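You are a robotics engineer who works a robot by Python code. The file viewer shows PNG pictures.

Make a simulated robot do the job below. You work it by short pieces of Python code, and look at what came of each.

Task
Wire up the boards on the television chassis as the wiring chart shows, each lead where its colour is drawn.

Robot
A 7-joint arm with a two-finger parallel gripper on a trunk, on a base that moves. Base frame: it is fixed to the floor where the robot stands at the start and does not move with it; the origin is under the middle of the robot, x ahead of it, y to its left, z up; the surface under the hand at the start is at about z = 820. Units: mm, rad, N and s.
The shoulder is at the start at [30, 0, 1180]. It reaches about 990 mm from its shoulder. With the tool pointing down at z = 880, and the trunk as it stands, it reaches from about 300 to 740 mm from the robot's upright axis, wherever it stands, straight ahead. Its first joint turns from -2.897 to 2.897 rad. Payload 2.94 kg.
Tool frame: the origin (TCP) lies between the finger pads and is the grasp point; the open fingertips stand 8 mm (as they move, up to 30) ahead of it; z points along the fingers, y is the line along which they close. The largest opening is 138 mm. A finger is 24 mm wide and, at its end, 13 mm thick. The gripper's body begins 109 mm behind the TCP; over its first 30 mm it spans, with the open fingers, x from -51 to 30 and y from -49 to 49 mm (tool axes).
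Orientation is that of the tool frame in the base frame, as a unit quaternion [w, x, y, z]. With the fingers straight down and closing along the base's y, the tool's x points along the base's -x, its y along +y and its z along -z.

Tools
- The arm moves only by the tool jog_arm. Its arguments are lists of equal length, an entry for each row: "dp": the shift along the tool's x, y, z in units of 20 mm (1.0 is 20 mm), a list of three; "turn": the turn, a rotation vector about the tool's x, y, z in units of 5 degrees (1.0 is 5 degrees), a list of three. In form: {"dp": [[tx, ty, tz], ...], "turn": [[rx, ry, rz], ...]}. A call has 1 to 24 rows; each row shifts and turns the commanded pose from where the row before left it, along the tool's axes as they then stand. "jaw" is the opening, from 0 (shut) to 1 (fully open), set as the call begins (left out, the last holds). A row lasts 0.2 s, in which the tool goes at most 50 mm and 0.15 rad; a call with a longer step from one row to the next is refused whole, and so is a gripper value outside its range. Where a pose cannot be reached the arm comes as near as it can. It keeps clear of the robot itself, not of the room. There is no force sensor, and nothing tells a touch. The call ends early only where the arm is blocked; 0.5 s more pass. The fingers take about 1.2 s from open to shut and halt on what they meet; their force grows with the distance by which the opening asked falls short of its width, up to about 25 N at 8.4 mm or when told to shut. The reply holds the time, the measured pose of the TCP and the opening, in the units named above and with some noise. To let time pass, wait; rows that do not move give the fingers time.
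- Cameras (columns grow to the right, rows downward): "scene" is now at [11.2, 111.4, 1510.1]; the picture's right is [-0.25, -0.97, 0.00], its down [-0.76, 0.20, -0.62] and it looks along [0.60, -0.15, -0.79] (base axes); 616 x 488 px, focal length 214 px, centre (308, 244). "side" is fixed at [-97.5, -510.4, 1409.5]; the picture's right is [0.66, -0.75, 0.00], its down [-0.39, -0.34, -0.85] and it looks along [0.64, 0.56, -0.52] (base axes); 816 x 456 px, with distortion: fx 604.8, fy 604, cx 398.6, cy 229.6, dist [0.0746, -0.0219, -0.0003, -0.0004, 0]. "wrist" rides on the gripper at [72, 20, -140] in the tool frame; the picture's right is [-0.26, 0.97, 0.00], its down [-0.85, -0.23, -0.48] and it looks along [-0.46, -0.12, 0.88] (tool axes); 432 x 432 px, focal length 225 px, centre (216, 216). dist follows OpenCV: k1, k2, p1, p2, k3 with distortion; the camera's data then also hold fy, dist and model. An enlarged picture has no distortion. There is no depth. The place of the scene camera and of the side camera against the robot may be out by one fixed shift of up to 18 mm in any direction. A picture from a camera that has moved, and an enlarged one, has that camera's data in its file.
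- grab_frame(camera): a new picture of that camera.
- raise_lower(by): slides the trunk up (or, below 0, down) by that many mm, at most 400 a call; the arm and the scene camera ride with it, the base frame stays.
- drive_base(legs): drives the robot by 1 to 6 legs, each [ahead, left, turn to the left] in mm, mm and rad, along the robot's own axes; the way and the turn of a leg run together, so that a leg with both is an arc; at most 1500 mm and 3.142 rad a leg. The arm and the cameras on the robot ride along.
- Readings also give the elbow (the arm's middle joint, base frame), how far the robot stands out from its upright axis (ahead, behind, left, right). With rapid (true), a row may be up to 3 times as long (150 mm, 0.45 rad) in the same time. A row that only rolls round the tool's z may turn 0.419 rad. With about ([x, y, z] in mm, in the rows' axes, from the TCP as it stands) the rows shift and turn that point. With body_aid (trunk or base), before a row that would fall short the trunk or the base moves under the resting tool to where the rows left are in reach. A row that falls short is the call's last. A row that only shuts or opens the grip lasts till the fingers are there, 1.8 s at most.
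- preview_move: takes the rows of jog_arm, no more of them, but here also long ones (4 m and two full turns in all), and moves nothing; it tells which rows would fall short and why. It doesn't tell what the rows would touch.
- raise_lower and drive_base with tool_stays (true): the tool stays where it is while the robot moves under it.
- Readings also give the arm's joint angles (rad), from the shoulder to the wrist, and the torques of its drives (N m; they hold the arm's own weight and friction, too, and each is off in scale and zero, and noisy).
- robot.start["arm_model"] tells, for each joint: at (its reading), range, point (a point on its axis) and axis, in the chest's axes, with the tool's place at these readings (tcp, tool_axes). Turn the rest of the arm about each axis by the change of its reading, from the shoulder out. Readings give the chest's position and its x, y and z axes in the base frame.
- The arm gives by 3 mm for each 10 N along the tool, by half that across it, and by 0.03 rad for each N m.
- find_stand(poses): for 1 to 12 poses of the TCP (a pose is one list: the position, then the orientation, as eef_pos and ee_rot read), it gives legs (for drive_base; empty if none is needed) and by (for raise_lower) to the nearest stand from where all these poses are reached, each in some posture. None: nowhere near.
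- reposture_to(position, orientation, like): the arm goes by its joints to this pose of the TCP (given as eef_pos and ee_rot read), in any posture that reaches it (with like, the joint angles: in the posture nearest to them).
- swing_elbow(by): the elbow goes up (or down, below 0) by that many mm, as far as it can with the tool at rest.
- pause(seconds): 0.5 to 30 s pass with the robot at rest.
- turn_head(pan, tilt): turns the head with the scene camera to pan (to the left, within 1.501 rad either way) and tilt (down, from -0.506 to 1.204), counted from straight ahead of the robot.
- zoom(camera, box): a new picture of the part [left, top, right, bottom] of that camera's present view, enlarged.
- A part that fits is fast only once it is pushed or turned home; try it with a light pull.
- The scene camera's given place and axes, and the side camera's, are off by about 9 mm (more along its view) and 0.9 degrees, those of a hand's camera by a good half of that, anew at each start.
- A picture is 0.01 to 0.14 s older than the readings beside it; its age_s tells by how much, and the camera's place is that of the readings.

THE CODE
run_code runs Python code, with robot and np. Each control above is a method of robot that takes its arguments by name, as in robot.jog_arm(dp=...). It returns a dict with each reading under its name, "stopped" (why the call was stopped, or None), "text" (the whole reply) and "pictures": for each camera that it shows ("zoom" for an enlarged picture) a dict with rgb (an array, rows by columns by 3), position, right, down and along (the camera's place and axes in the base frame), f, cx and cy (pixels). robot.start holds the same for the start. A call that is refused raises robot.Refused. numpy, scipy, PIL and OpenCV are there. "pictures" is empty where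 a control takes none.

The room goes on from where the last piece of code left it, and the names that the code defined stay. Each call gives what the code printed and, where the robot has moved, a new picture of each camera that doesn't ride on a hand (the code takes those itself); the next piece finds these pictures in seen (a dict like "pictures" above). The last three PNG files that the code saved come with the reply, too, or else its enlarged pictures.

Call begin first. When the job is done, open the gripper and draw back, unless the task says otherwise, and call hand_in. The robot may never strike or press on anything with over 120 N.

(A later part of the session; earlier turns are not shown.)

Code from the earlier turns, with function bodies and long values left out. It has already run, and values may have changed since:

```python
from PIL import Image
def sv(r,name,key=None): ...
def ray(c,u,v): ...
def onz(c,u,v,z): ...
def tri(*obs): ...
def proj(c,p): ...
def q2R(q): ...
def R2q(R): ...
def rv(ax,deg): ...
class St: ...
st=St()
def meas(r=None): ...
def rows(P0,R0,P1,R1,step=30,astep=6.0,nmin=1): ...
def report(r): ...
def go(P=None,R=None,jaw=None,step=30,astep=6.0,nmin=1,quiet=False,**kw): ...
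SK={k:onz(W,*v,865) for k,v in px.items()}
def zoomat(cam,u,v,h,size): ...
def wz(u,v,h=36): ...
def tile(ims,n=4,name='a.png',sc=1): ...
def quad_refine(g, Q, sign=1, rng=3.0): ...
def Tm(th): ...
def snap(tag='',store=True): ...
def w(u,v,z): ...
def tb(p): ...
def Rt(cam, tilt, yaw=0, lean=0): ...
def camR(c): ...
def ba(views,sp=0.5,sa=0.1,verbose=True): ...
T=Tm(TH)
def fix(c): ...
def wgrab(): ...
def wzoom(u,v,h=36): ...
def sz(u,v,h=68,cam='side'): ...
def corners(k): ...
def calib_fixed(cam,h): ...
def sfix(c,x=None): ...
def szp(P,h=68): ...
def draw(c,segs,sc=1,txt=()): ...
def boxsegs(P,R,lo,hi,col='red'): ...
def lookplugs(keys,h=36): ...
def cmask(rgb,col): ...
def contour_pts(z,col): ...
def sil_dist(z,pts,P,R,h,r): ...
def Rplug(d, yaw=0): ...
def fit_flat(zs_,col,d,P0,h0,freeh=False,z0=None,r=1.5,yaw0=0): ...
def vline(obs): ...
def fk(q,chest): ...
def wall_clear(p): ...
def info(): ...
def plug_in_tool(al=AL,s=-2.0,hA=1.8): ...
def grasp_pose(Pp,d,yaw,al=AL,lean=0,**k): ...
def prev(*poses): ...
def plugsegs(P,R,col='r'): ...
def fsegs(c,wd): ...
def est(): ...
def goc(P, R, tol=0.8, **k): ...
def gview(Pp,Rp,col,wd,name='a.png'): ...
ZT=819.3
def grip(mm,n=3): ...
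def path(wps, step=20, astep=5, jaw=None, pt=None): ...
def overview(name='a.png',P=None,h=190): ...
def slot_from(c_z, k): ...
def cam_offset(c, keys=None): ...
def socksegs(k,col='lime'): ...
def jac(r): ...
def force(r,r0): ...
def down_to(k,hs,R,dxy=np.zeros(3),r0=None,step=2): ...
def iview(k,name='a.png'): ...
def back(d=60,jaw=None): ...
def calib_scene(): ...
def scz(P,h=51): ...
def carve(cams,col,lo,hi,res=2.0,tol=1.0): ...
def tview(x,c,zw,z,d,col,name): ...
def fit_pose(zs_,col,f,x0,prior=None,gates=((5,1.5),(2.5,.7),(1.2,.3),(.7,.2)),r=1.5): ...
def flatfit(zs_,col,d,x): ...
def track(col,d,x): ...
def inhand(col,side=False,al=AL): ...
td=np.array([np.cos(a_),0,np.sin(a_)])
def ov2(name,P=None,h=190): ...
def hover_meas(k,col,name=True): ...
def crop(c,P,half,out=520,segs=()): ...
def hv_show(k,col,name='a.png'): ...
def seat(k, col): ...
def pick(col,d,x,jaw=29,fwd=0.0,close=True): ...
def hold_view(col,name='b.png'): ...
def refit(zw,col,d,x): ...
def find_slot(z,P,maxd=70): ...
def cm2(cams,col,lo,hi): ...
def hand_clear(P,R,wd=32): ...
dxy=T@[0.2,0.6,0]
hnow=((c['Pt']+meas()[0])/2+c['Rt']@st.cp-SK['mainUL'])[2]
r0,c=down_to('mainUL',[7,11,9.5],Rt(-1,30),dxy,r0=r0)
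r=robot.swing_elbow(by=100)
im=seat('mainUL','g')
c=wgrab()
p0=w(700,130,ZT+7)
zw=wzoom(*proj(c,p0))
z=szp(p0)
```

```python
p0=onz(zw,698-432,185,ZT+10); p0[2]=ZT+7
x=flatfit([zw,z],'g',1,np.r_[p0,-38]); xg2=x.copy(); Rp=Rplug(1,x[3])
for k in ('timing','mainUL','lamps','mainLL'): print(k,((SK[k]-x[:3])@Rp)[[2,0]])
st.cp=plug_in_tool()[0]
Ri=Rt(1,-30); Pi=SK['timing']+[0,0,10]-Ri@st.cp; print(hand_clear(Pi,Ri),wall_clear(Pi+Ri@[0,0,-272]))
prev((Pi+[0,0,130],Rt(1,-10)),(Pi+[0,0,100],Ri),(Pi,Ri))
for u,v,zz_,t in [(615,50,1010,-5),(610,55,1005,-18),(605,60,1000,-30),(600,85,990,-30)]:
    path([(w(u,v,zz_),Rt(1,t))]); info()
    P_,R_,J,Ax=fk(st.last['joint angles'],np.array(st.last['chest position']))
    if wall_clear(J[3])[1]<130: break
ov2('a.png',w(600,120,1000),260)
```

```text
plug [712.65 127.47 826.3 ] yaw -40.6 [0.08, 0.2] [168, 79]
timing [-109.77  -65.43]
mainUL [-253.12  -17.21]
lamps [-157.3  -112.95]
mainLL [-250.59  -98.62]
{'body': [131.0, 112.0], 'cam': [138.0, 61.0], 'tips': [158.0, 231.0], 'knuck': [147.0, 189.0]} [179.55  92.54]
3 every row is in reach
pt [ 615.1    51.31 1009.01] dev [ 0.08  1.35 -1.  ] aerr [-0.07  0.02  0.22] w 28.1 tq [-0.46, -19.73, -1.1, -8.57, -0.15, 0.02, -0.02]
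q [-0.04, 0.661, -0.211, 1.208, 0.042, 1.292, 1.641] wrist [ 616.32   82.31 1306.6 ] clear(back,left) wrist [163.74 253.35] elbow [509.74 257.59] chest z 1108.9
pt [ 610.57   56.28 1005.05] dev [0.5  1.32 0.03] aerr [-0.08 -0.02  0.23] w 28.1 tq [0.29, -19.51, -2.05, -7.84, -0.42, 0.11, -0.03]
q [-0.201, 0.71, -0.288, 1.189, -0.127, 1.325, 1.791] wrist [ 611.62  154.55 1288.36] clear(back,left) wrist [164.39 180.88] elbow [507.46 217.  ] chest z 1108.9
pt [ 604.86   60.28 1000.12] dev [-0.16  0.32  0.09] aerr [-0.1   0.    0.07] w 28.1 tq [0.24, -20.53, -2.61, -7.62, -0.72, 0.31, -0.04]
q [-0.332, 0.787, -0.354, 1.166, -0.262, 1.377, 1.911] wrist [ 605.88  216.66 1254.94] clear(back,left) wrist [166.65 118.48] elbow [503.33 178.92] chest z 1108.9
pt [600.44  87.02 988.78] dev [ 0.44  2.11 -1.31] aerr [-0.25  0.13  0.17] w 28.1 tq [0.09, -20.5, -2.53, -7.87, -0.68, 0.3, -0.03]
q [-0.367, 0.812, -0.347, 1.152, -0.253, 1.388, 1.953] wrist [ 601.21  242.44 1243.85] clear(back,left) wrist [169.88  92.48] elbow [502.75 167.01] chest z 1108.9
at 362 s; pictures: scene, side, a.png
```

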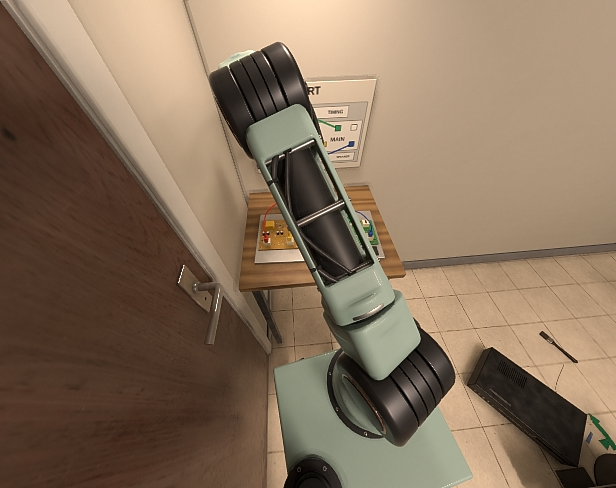

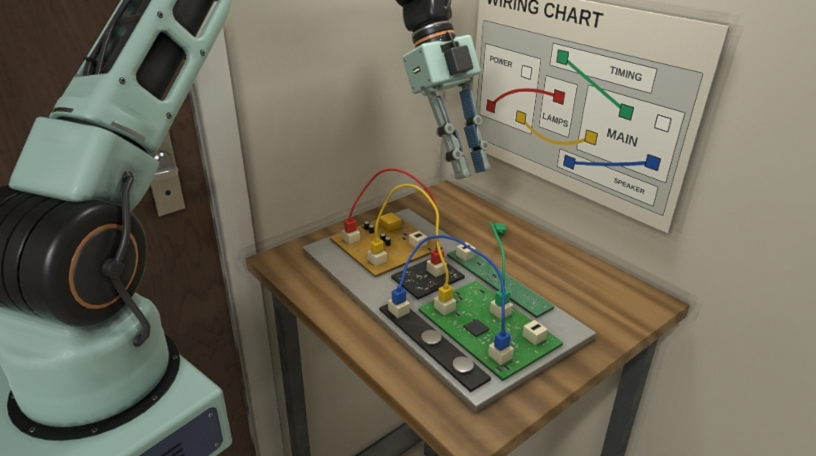

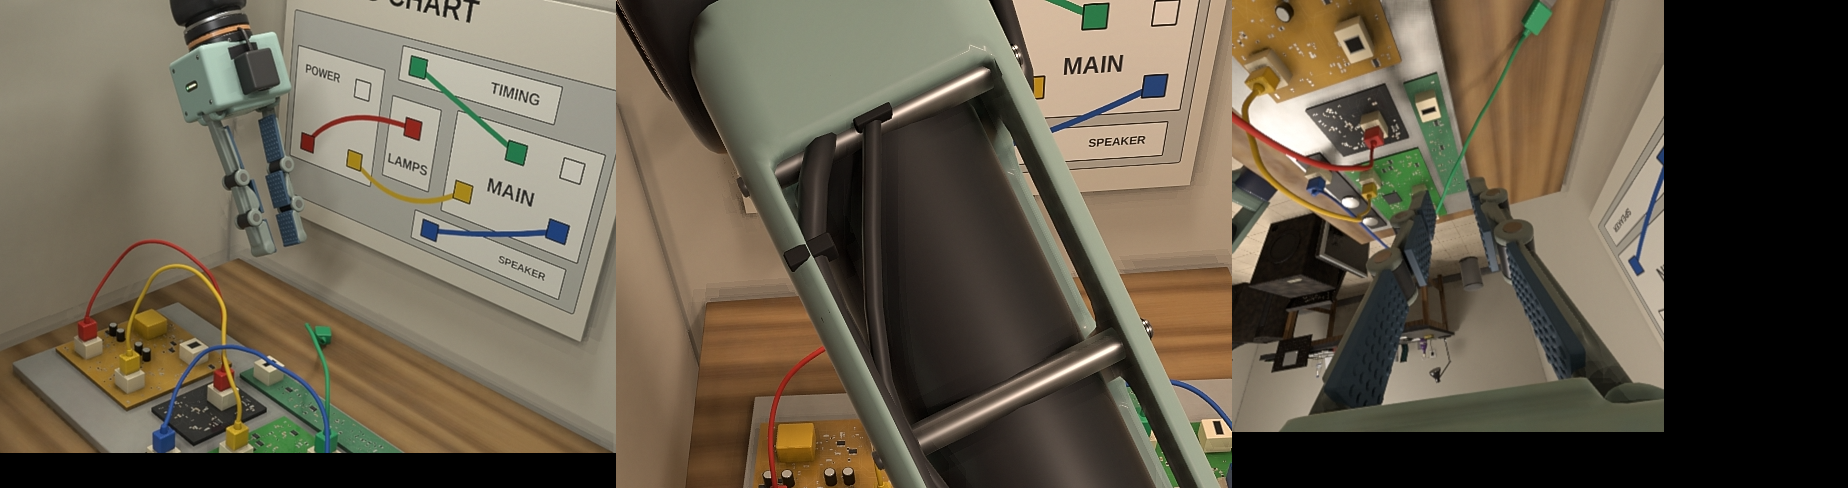

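```python
path([(w(620,60,1010),Rt(1,0,-10)),(w(690,105,970),Rt(1,40,-38))]); info(); st.off=(st.off+st.lastoff)/2
x=xg2.copy()
Pg,Rg=grasp_pose(x[:3],1,x[3]); c=goc(Pg+[0,0,70],Rg); info()
for i,h in enumerate([50,35,22,12,6]):
    Pg,Rg=grasp_pose(x[:3],1,x[3]+1,s=-1.5)
    c=goc(Pg+[0,0,h],Rg,step=6)
    zw=wzoom(*proj(c,x[:3])); x=flatfit([zw],'g',1,x); x=refit(zw,'g',1,x); print('   in tool',c['Rt'].T@(x[:3]-c['Pt']),st.last['joint torques'])
info(); tview(x,c,zw,szp(x[:3]),1,'g','a.png'); ov2('b.png',w(600,30,880))
```

```text
pt [689.29 105.13 968.33] dev [-0.62  0.2  -1.61] aerr [-0.19  0.17  0.05] w 28.1 tq [-0.28, -19.62, 1.22, -7.92, 0.9, -0.05, -0.03]
q [0.358, 0.642, 0.079, 1.546, 0.843, 0.731, 1.559] wrist [ 576.11  -42.29 1202.85] clear(back,left) wrist [210.92 375.94] elbow [515.21 344.41] chest z 1109.0
at [699.75 112.92 915.55] err [ 0.99  1.68 -0.01] off [-0.02 -0.41  3.48] aerr [ 0.02 -0.07 -0.05] w 28.1 stop None
q [0.703, 0.927, 0.482, 1.674, 1.454, 0.541, 0.705] wrist [ 547.99  -66.78 1050.37] clear(back,left) wrist [240.41 399.03] elbow [483.89 443.9 ] chest z 1109.0
at [699.17 112.06 895.48] err [-0.19  0.67 -0.08] off [-0.11 -0.07  3.44] aerr [ 0.04 -0.12  0.14] w 28.1 stop None
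plug [713.51 128.38 826.3 ] yaw -40.8 [0.06] [260]
plug [713.51 128.38 826.3 ] yaw -40.8 [0.06] [260]
   in tool [-49.45   1.64  53.14] [0.32, -19.22, 5.61, -5.79, 0.65, 1.17, -0.05]
at [700.   112.32 880.58] err [-0.17 -0.02  0.02] off [-0.19 -0.08  3.45] aerr [ 0.09 -0.02  0.31] w 28.1 stop None
plug [713.16 127.54 826.3 ] yaw -40.8 [0.06] [237]
plug [713.16 127.54 826.3 ] yaw -40.8 [0.06] [237]
   in tool [-36.68   1.06  44.05] [0.3, -19.79, 5.32, -5.48, 0.58, 1.29, -0.03]
at [699.27 111.03 867.43] err [-0.54 -0.48 -0.13] off [-0.46 -0.32  3.39] aerr [ 0.07 -0.06  0.33] w 28.1 stop None
plug [717.22 131.41 826.3 ] yaw -37.4 [0.05] [269]
plug [717.21 131.42 826.3 ] yaw -37.3 [0.05] [273]
   in tool [-21.78   1.63  44.09] [0.37, -20.17, 5.64, -5.74, 0.58, 1.3, -0.02]
at [705.31 115.02 858.33] err [0.45 0.42 0.77] off [-0.24 -0.12  3.77] aerr [ 0.06 -0.1  -0.07] w 28.1 stop None
plug [720.15 135.52 826.3 ] yaw -71.4 [0.21] [113]
plug [719.89 135.35 826.3 ] yaw -72.3 [0.13] [114]
   in tool [-14.82  -0.21  37.96] [0.29, -20.85, 5.38, -5.45, 0.7, 1.13, -0.07]
at [700.73 128.23 851.46] err [ 0.6  -0.42 -0.1 ] off [ 0.06 -0.32  3.72] aerr [0.02 0.09 0.12] w 28.1 stop None
Traceback (most recent call last):
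  File "code73", line 8, in <module>
    zw=wzoom(*proj(c,x[:3])); x=flatfit([zw],'g',1,x); x=refit(zw,'g',1,x); print('   in tool',c['Rt'].T@(x[:3]-c['Pt']),st.last['joint torques'])
                                ~~~~~~~^^^^^^^^^^^^^^
  File "code29", line 18, in flatfit
    y,mad,n=fit_pose(zs_,col,lambda y:(np.r_[y[:2],ZT+7],Rplug(d,y[2])),[x[0],x[1],x[3]])
            ~~~~~~~~^^^^^^^^^^^^^^^^^^^^^^^^^^^^^^^^^^^^^^^^^^^^^^^^^^^^^^^^^^^^^^^^^^^^^
  File "code29", line 14, in fit_pose
    s=least_squares(res,x); x=s.x
  File "code29", line 11, in res
    P,R=f(y); e=np.concatenate([sil_dist(z,c,P,R,HB,r) for z,c in zip(zs_,Pts) if len(c)])
                ~~~~~~~~~~~~~~^^^^^^^^^^^^^^^^^^^^^^^^^^^^^^^^^^^^^^^^^^^^^^^^^^^^^^^^^^^^
ValueError: need at least one array to concatenate
at 373 s; pictures: scene, side, 1283_zoom.png, 1286_zoom.png, 1289_zoom.png
```

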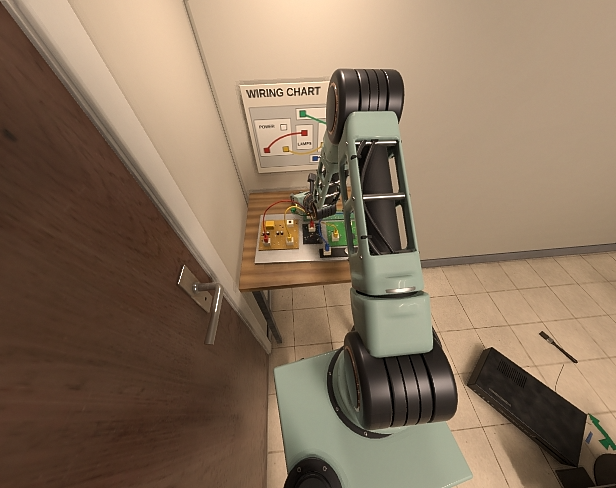

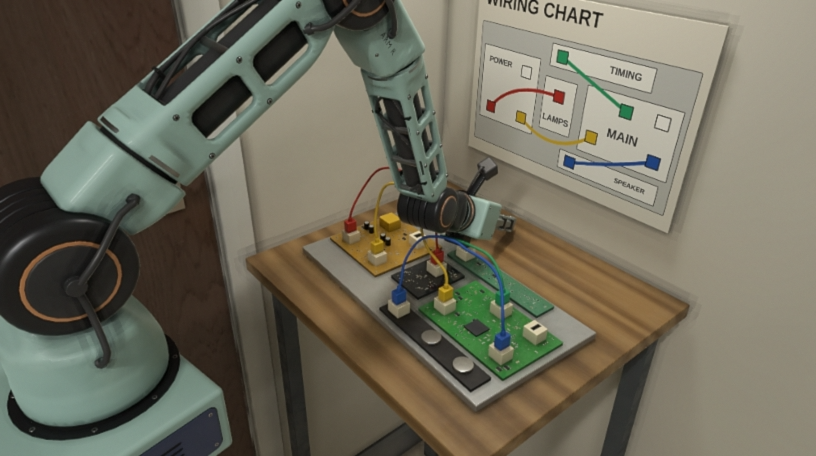

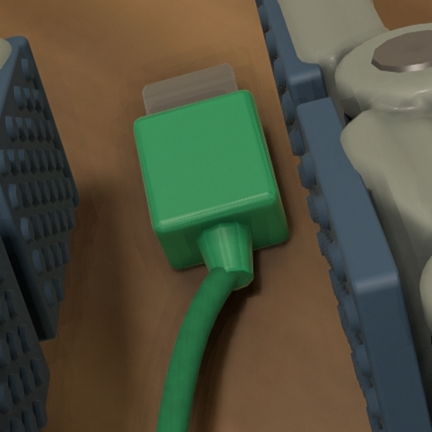

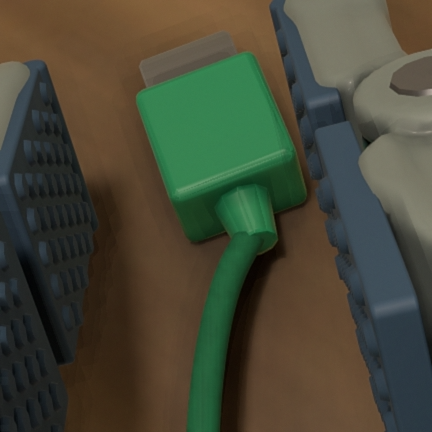

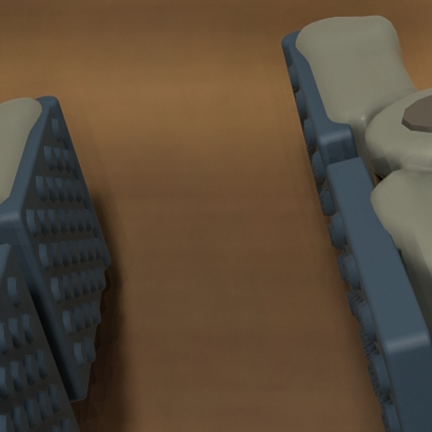

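```python
print(st.last['joint torques'],st.last['stopped']); info()
c=wgrab(); Image.fromarray(c['rgb']).resize((864,864),Image.BICUBIC).save('a.png')
Image.fromarray(szp(w(560,80,890),130)['rgb']).resize((1224,680),Image.BICUBIC).save('b.png')
Image.fromarray(scz(w(580,120,880),60)['rgb']).resize((924,732),Image.BICUBIC).save('c.png')
```

```text
[-0.37, -19.56, 0.69, -5.45, 0.18, 1.49, -0.03] None
q [0.166, 0.901, 0.065, 1.906, 2.861, 0.709, 0.049] wrist [478.69  52.14 986.78] clear(back,left) wrist [303.06 276.65] elbow [450.29 298.52] chest z 1108.9
at 373 s; pictures: a.png, b.png, c.png
```

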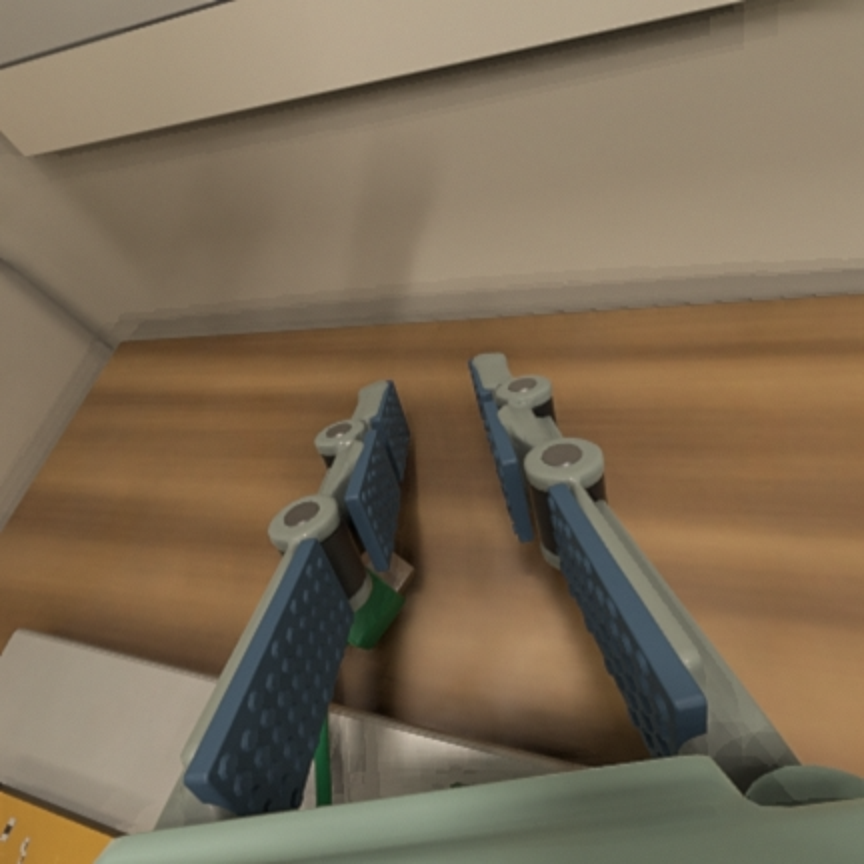

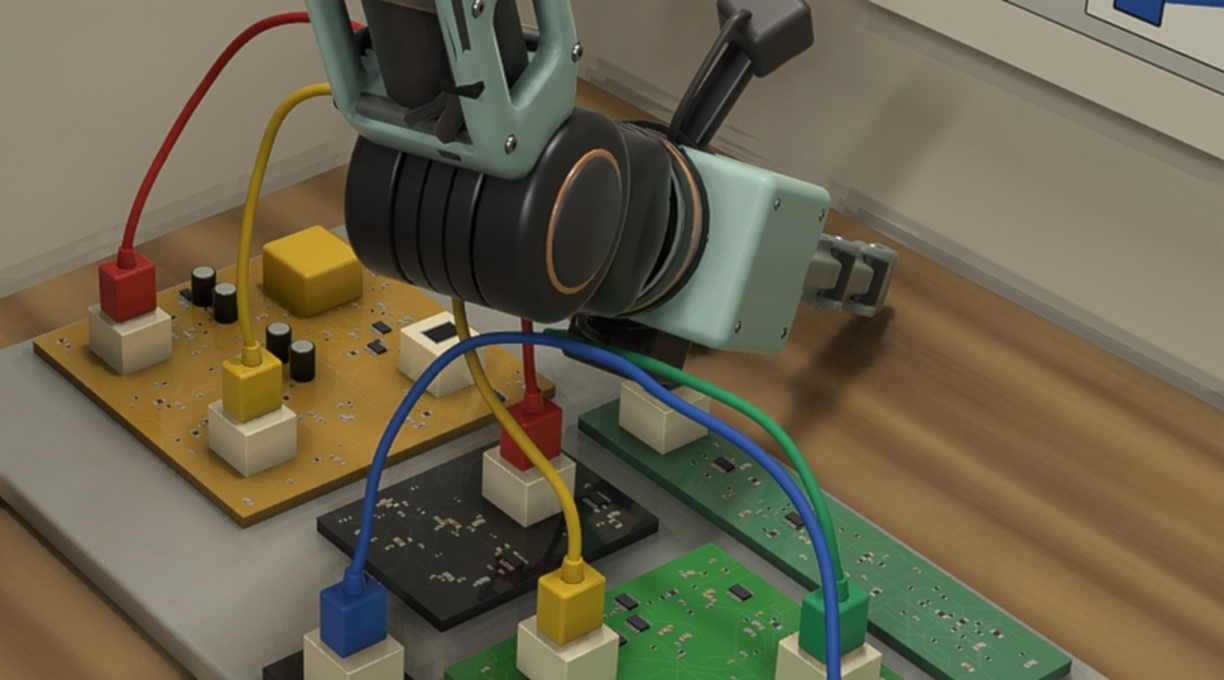

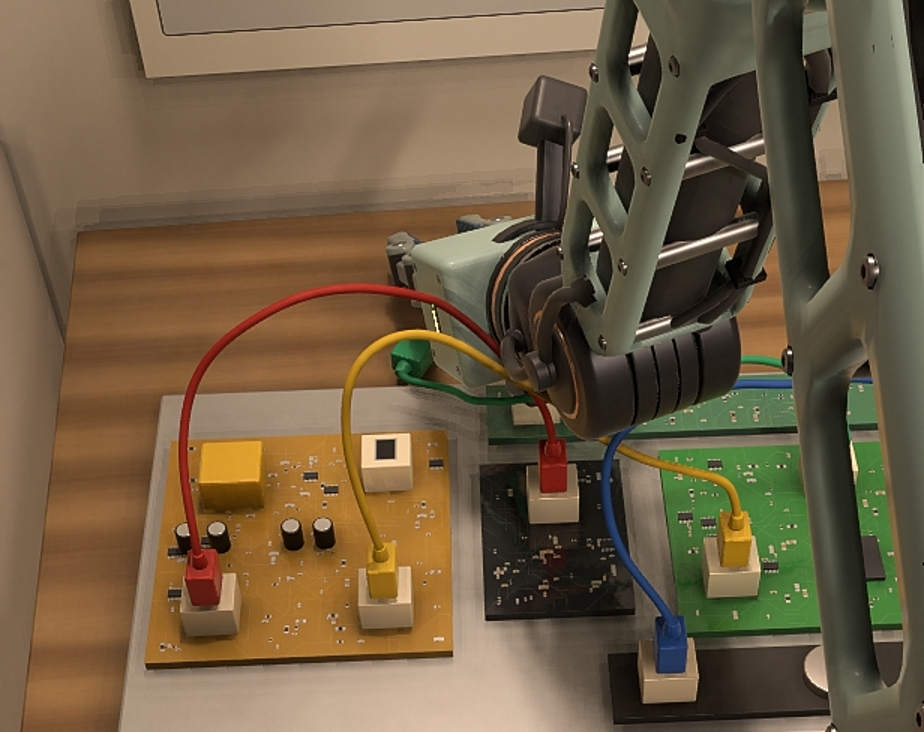

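```python
prev((st.P+[0,0,80],st.R))
go(st.P+[0,0,35],st.R,step=6); info()
Image.fromarray(scz(w(560,100,900),60)['rgb']).save('a.png')
go(st.P+[0,0,55],st.R,step=8); info()
ov2('b.png',w(560,80,900),170)
```

```text
1 every row is in reach
t 374.6 p [712.2 -22.8 886.5] err [0.47 0.46 3.71] aerr [-0.09  0.13  0.12] w 28.1 stop None
q [0.169, 0.813, 0.07, 1.934, 2.85, 0.651, 0.07] wrist [ 478.96   52.39 1022.14] clear(back,left) wrist [302.77 276.41] elbow [468.87 299.29] chest z 1108.9
t 376.4 p [713.7 -22.7 942.5] err [1.97 0.56 4.71] aerr [-0.19  0.13  0.07] w 28.1 stop None
q [0.18, 0.681, 0.086, 1.962, 2.817, 0.546, 0.117] wrist [ 478.33   53.14 1076.85] clear(back,left) wrist [303.36 275.63] elbow [500.74 301.39] chest z 1108.9
at 376 s; pictures: scene, side, a.png, b.png
```

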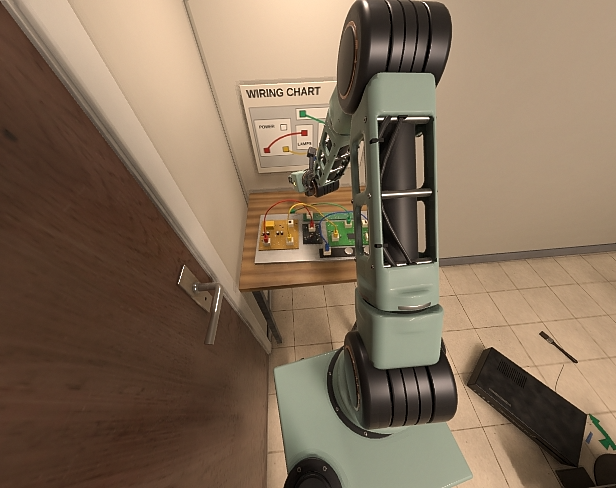

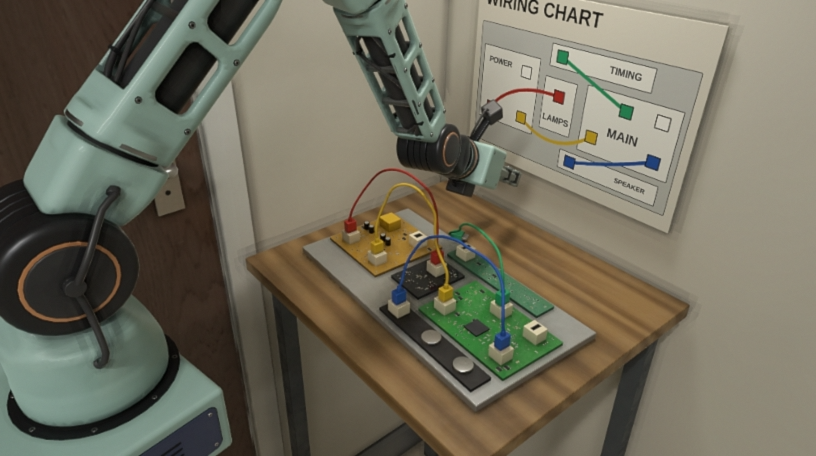

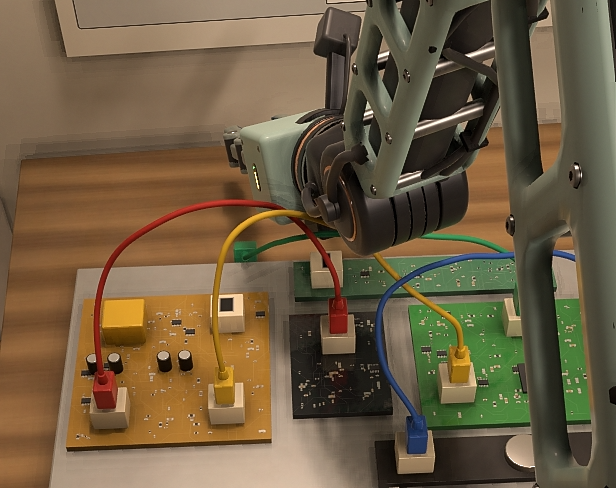

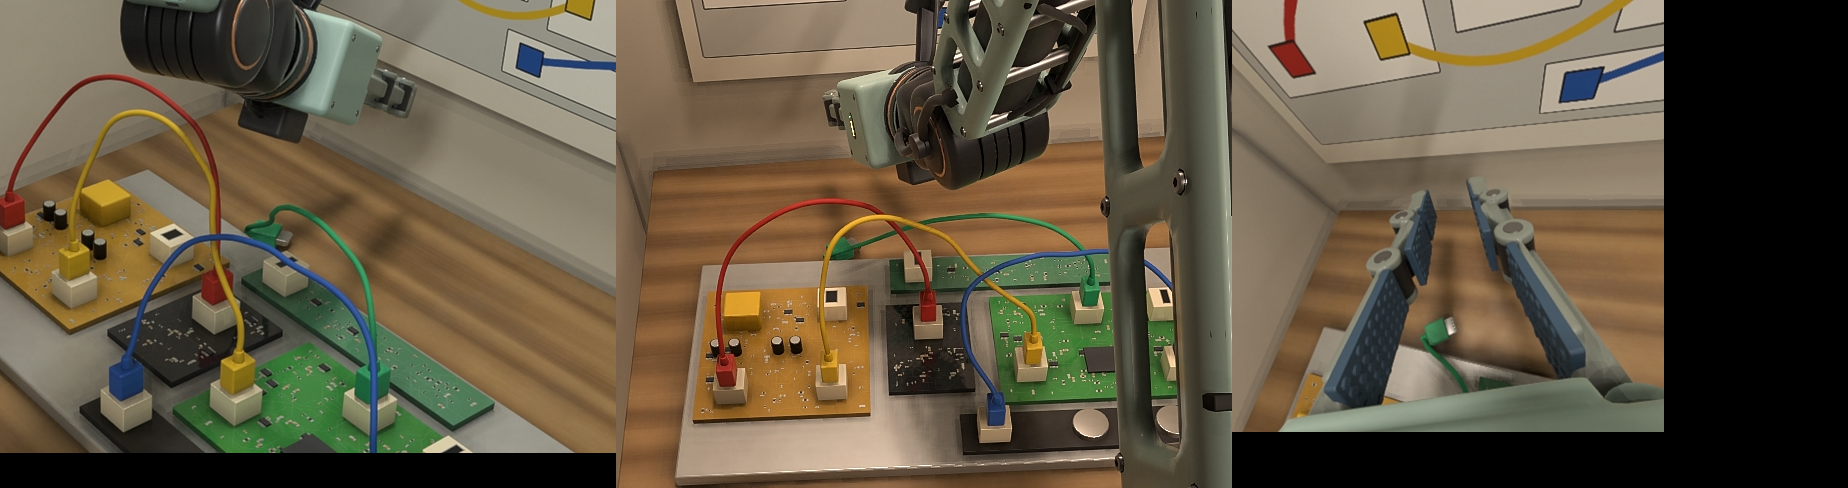

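```python
path([(w(705,130,945),Rt(1,58,-40))],astep=3); info()
path([(w(660,100,1020),Rt(1,15,-20))]); info()
path([(w(660,110,1000),Rt(1,5,0))]); info()
c=wgrab(); p0=w(645,160,ZT+10)
zw=wzoom(*proj(c,p0),h=45); z=szp(p0); zc=scz(p0)
tile([c['rgb'],zw['rgb'],crop(z,p0,150,432)['rgb'],crop(zc,p0,80,432)['rgb']],2,'a.png',sc=1.5)
tile([seat('powL','r'),seat('lamps','r'),seat('powR','y'),seat('mainLL','y'),seat('spk','b'),seat('mainLR','b'),seat('mainUL','g')],4,'c.png')
```

```text
pt [704.08 129.85 944.92] dev [-0.8  -0.12  0.02] aerr [-0.1   0.33 -0.  ] w 28.1 tq [-0.5, -18.84, 3.28, -6.79, 0.7, 1.05, -0.04]
q [0.595, 0.763, 0.337, 1.702, 1.4, 0.621, 0.901] wrist [ 545.22  -62.75 1108.75] clear(back,left) wrist [242.96 394.86] elbow [502.38 403.82] chest z 1108.7
pt [ 660.28   99.47 1020.9 ] dev [ 0.34 -0.48  0.9 ] aerr [-0.1   0.12  0.04] w 28.1 tq [0.19, -20.83, -0.4, -8.33, 0.6, -0.1, -0.07]
q [0.082, 0.71, -0.161, 1.101, 0.363, 1.262, 1.836] wrist [ 637.36   33.27 1312.09] clear(back,left) wrist [145.44 303.45] elbow [493.82 284.48] chest z 1108.7
pt [659.7  110.46 999.51] dev [-0.32  0.51 -0.49] aerr [-0.09  0.02  0.42] w 28.1 tq [0.03, -22.25, -1.2, -8.36, 0.12, 0.01, -0.01]
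q [0.01, 0.822, -0.152, 0.939, 0.199, 1.382, 1.627] wrist [ 661.     90.93 1298.55] clear(back,left) wrist [118.58 246.97] elbow [469.29 261.32] chest z 1108.7
powL centre above socket 10.88 [-0.1   0.06] [0.41] [111]
lamps centre above socket 10.57 [-0.11  0.1 ] [0.15] [94]
powR centre above socket 10.33 [-0.  0.] [0.12] [150]
mainLL centre above socket 10.38 [-0.1  0.1] [0.21] [171]
spk centre above socket 10.55 [-0.21  0.16] [0.17] [116]
mainLR centre above socket 10.67 [-0.04  0.06] [0.31] [117]
mainUL centre above socket 10.57 [-0.08  0.09] [0.19] [154]
at 383 s; pictures: scene, side, a.png, c.png
```

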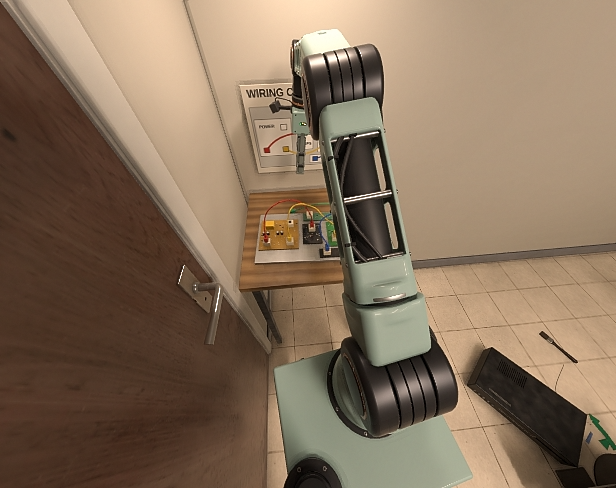

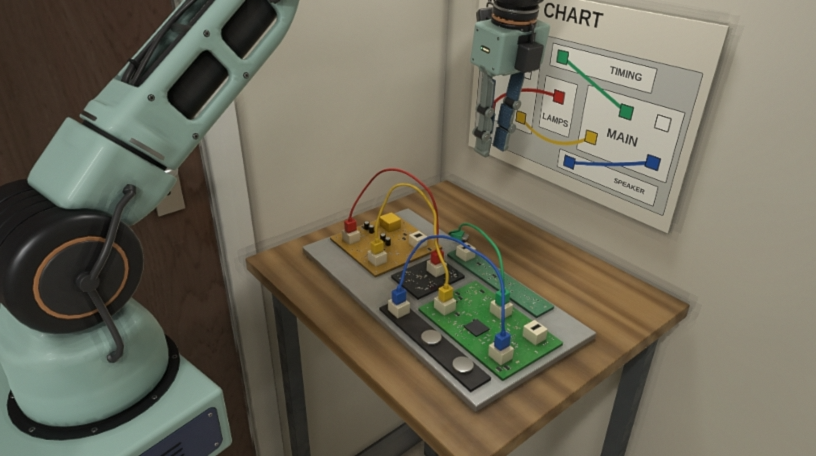

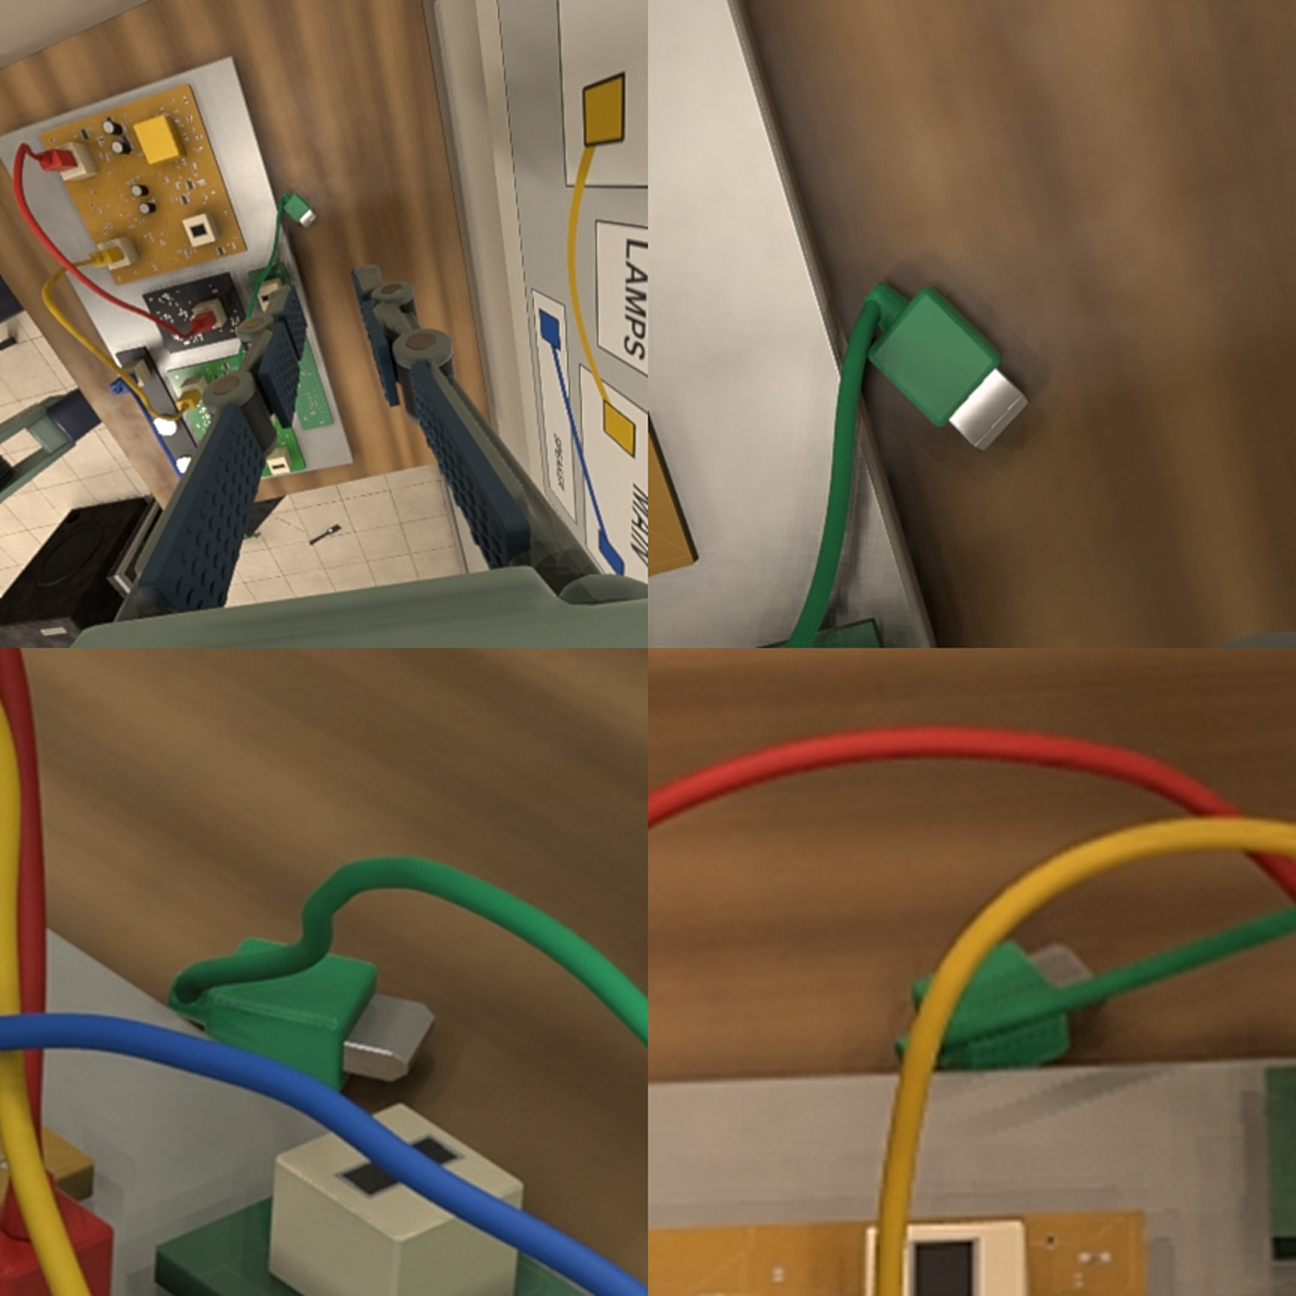

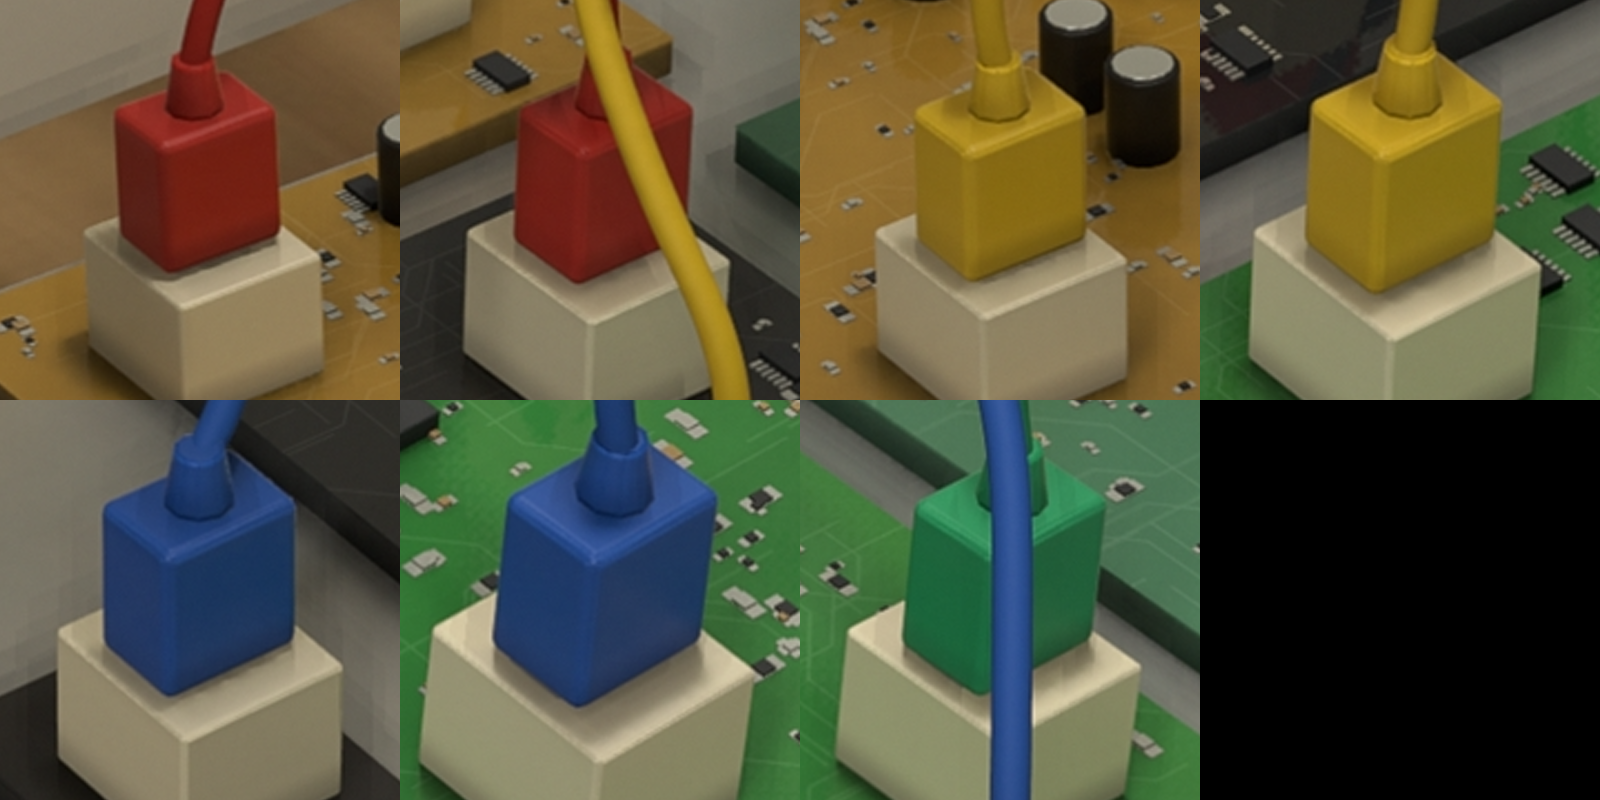

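```python
Pg=w(640,157,ZT+7)
c=wgrab(); zw=wzoom(*proj(c,Pg),60); z=szp(Pg,90); zc=scz(Pg,60)
from PIL import Image
Image.fromarray(c['rgb']).resize((864,864)).save('a.png')
tile([zw['rgb'],z['rgb'],zc['rgb']],3,'b.png')
Image.fromarray(robot.grab_frame(camera='side')['pictures']['side']['rgb']).resize((1632,912)).save('c.png')
info()
```

```text
q [0.01, 0.822, -0.152, 0.939, 0.199, 1.382, 1.627] wrist [ 661.     90.93 1298.55] clear(back,left) wrist [118.58 246.97] elbow [469.29 261.32] chest z 1108.7
at 383 s; pictures: a.png, c.png
```

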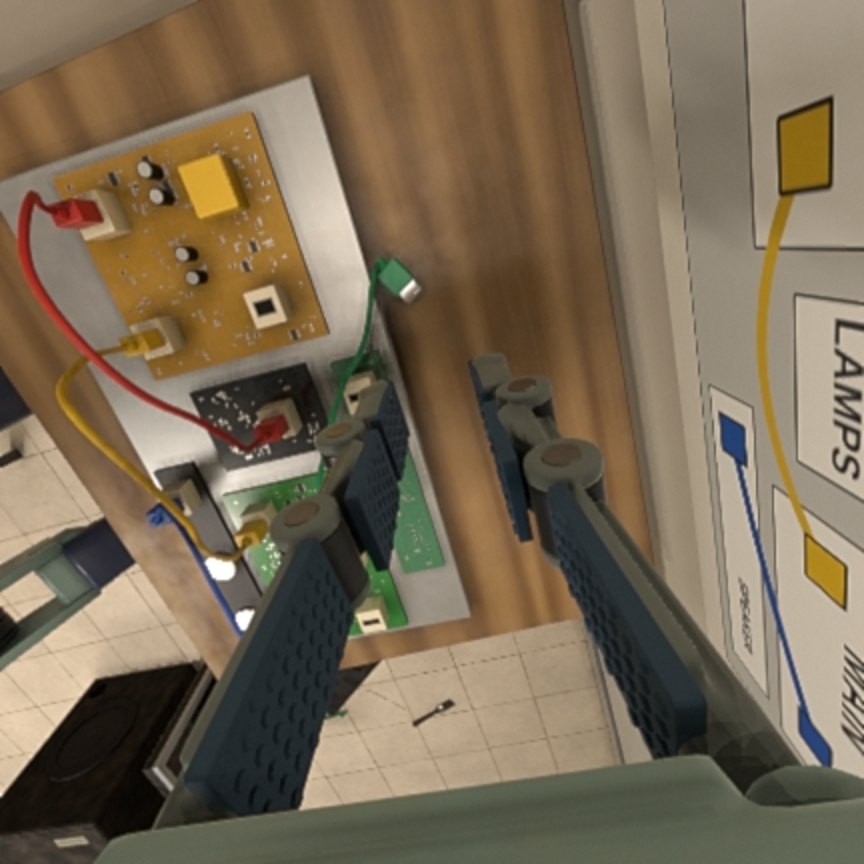

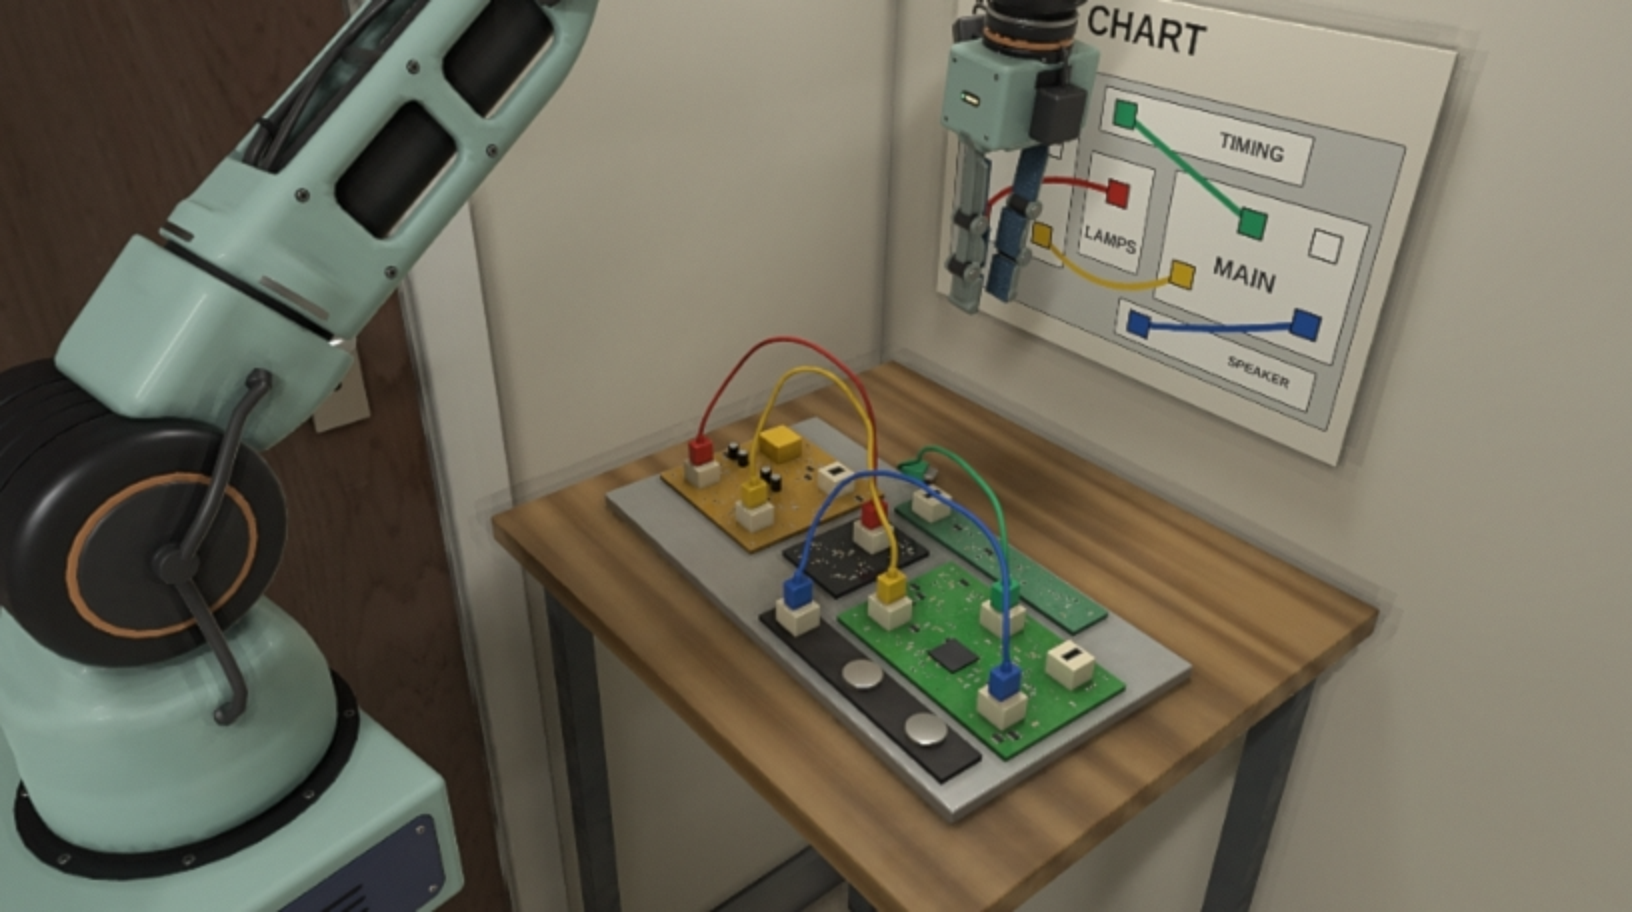

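```python
p0=onz(c,397/2,279/2,ZT+14); print(tb(p0))
p1=onz(c,412/2,292/2,ZT+9); print(tb(p1))
zw=wzoom(198,140,36); z=szp(p0,68)
Image.fromarray(zw['rgb']).resize((864,864)).save('a.png')
Image.fromarray(z['rgb']).resize((1632,912)).save('c.png')
```

```text
[637.7  155.08 833.3 ]
[645.05 143.76 828.3 ]
at 383 s; pictures: a.png, c.png
```

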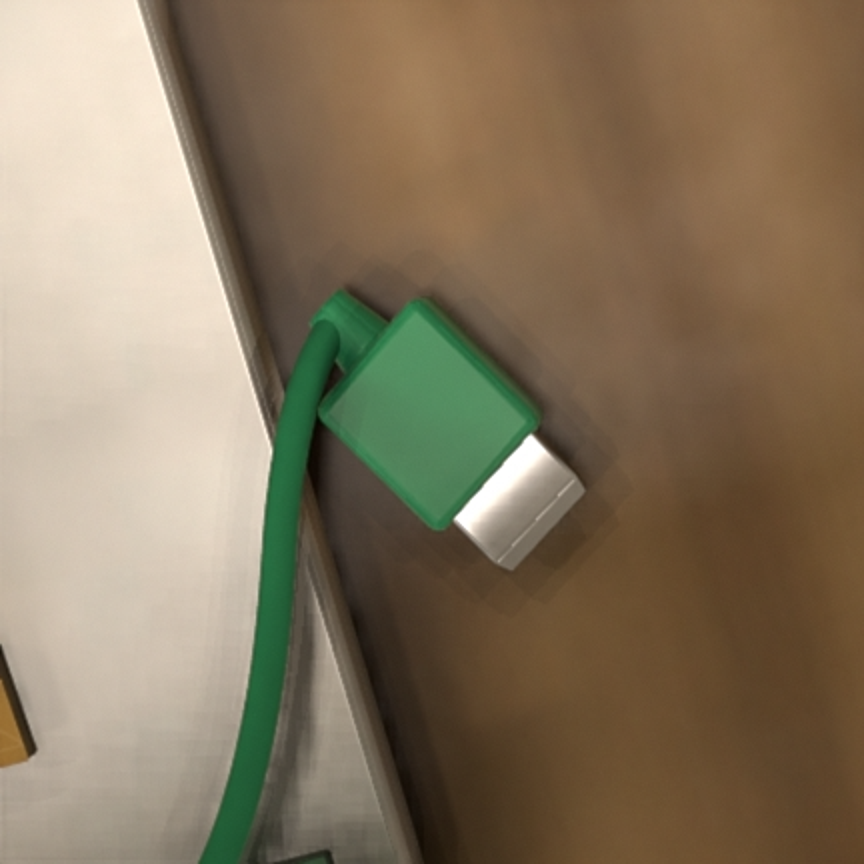

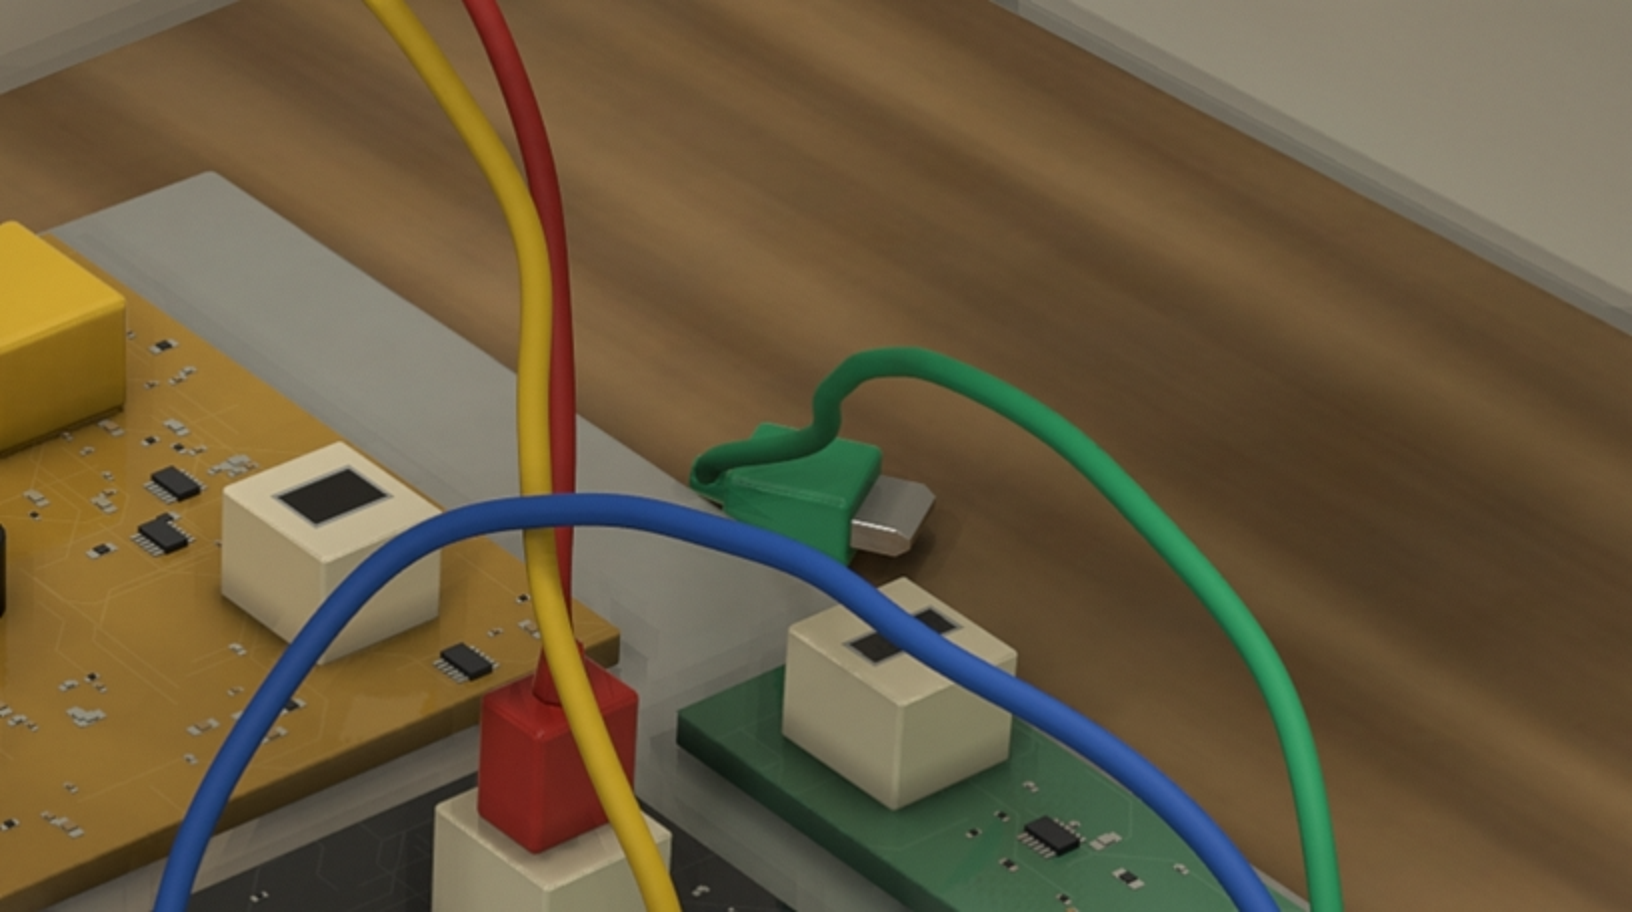

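```python
s=zw['rgb'].shape[0]/864
cor=[(416,299),(541,420),(443,530),(319,412)]
Q=np.array([tb(onz(zw,a*s,b*s,ZT+14)) for a,b in cor]); print(Q, Q.mean(0))
dv=(Q[1]+Q[2]-Q[0]-Q[3])/2; print(dv, np.degrees(np.arctan2(dv[0],-dv[1])))
x=np.r_[w(*Q.mean(0))[:2],ZT+7,np.degrees(np.arctan2(dv[0],-dv[1]))]
x=flatfit([zw],'g',-1,x)
for a,b in [(150,0),(285,430),(405,860)]: print('edge',tb(onz(zw,a*s,b*s,ZT+12)))
tile([draw(zw,plugsegs(x[:3],Rplug(-1,x[3]),'g'))],1,'a.png',sc=2)
print(tb(SK['timing']),tb(SK['mainUL']), np.linalg.norm(x[:3]-SK['mainUL']))
```

```text
[[639.12 168.87 833.3 ]
 [649.44 152.72 833.3 ]
 [635.02 143.79 833.3 ]
 [624.78 159.99 833.3 ]] [637.09 156.34 833.3 ]
[ 10.28 -16.17   0.  ] 32.44124564801708
plug [635.7 156.1 826.3] yaw 31.3 [0.05] [150]
edge [619.15 205.79 831.3 ]
edge [620.04 159.03 831.3 ]
edge [619.22 107.05 831.3 ]
[591.56  86.63 856.39] [534.97 -53.63 856.39] 234.60451099036763
at 383 s; pictures: a.png
```

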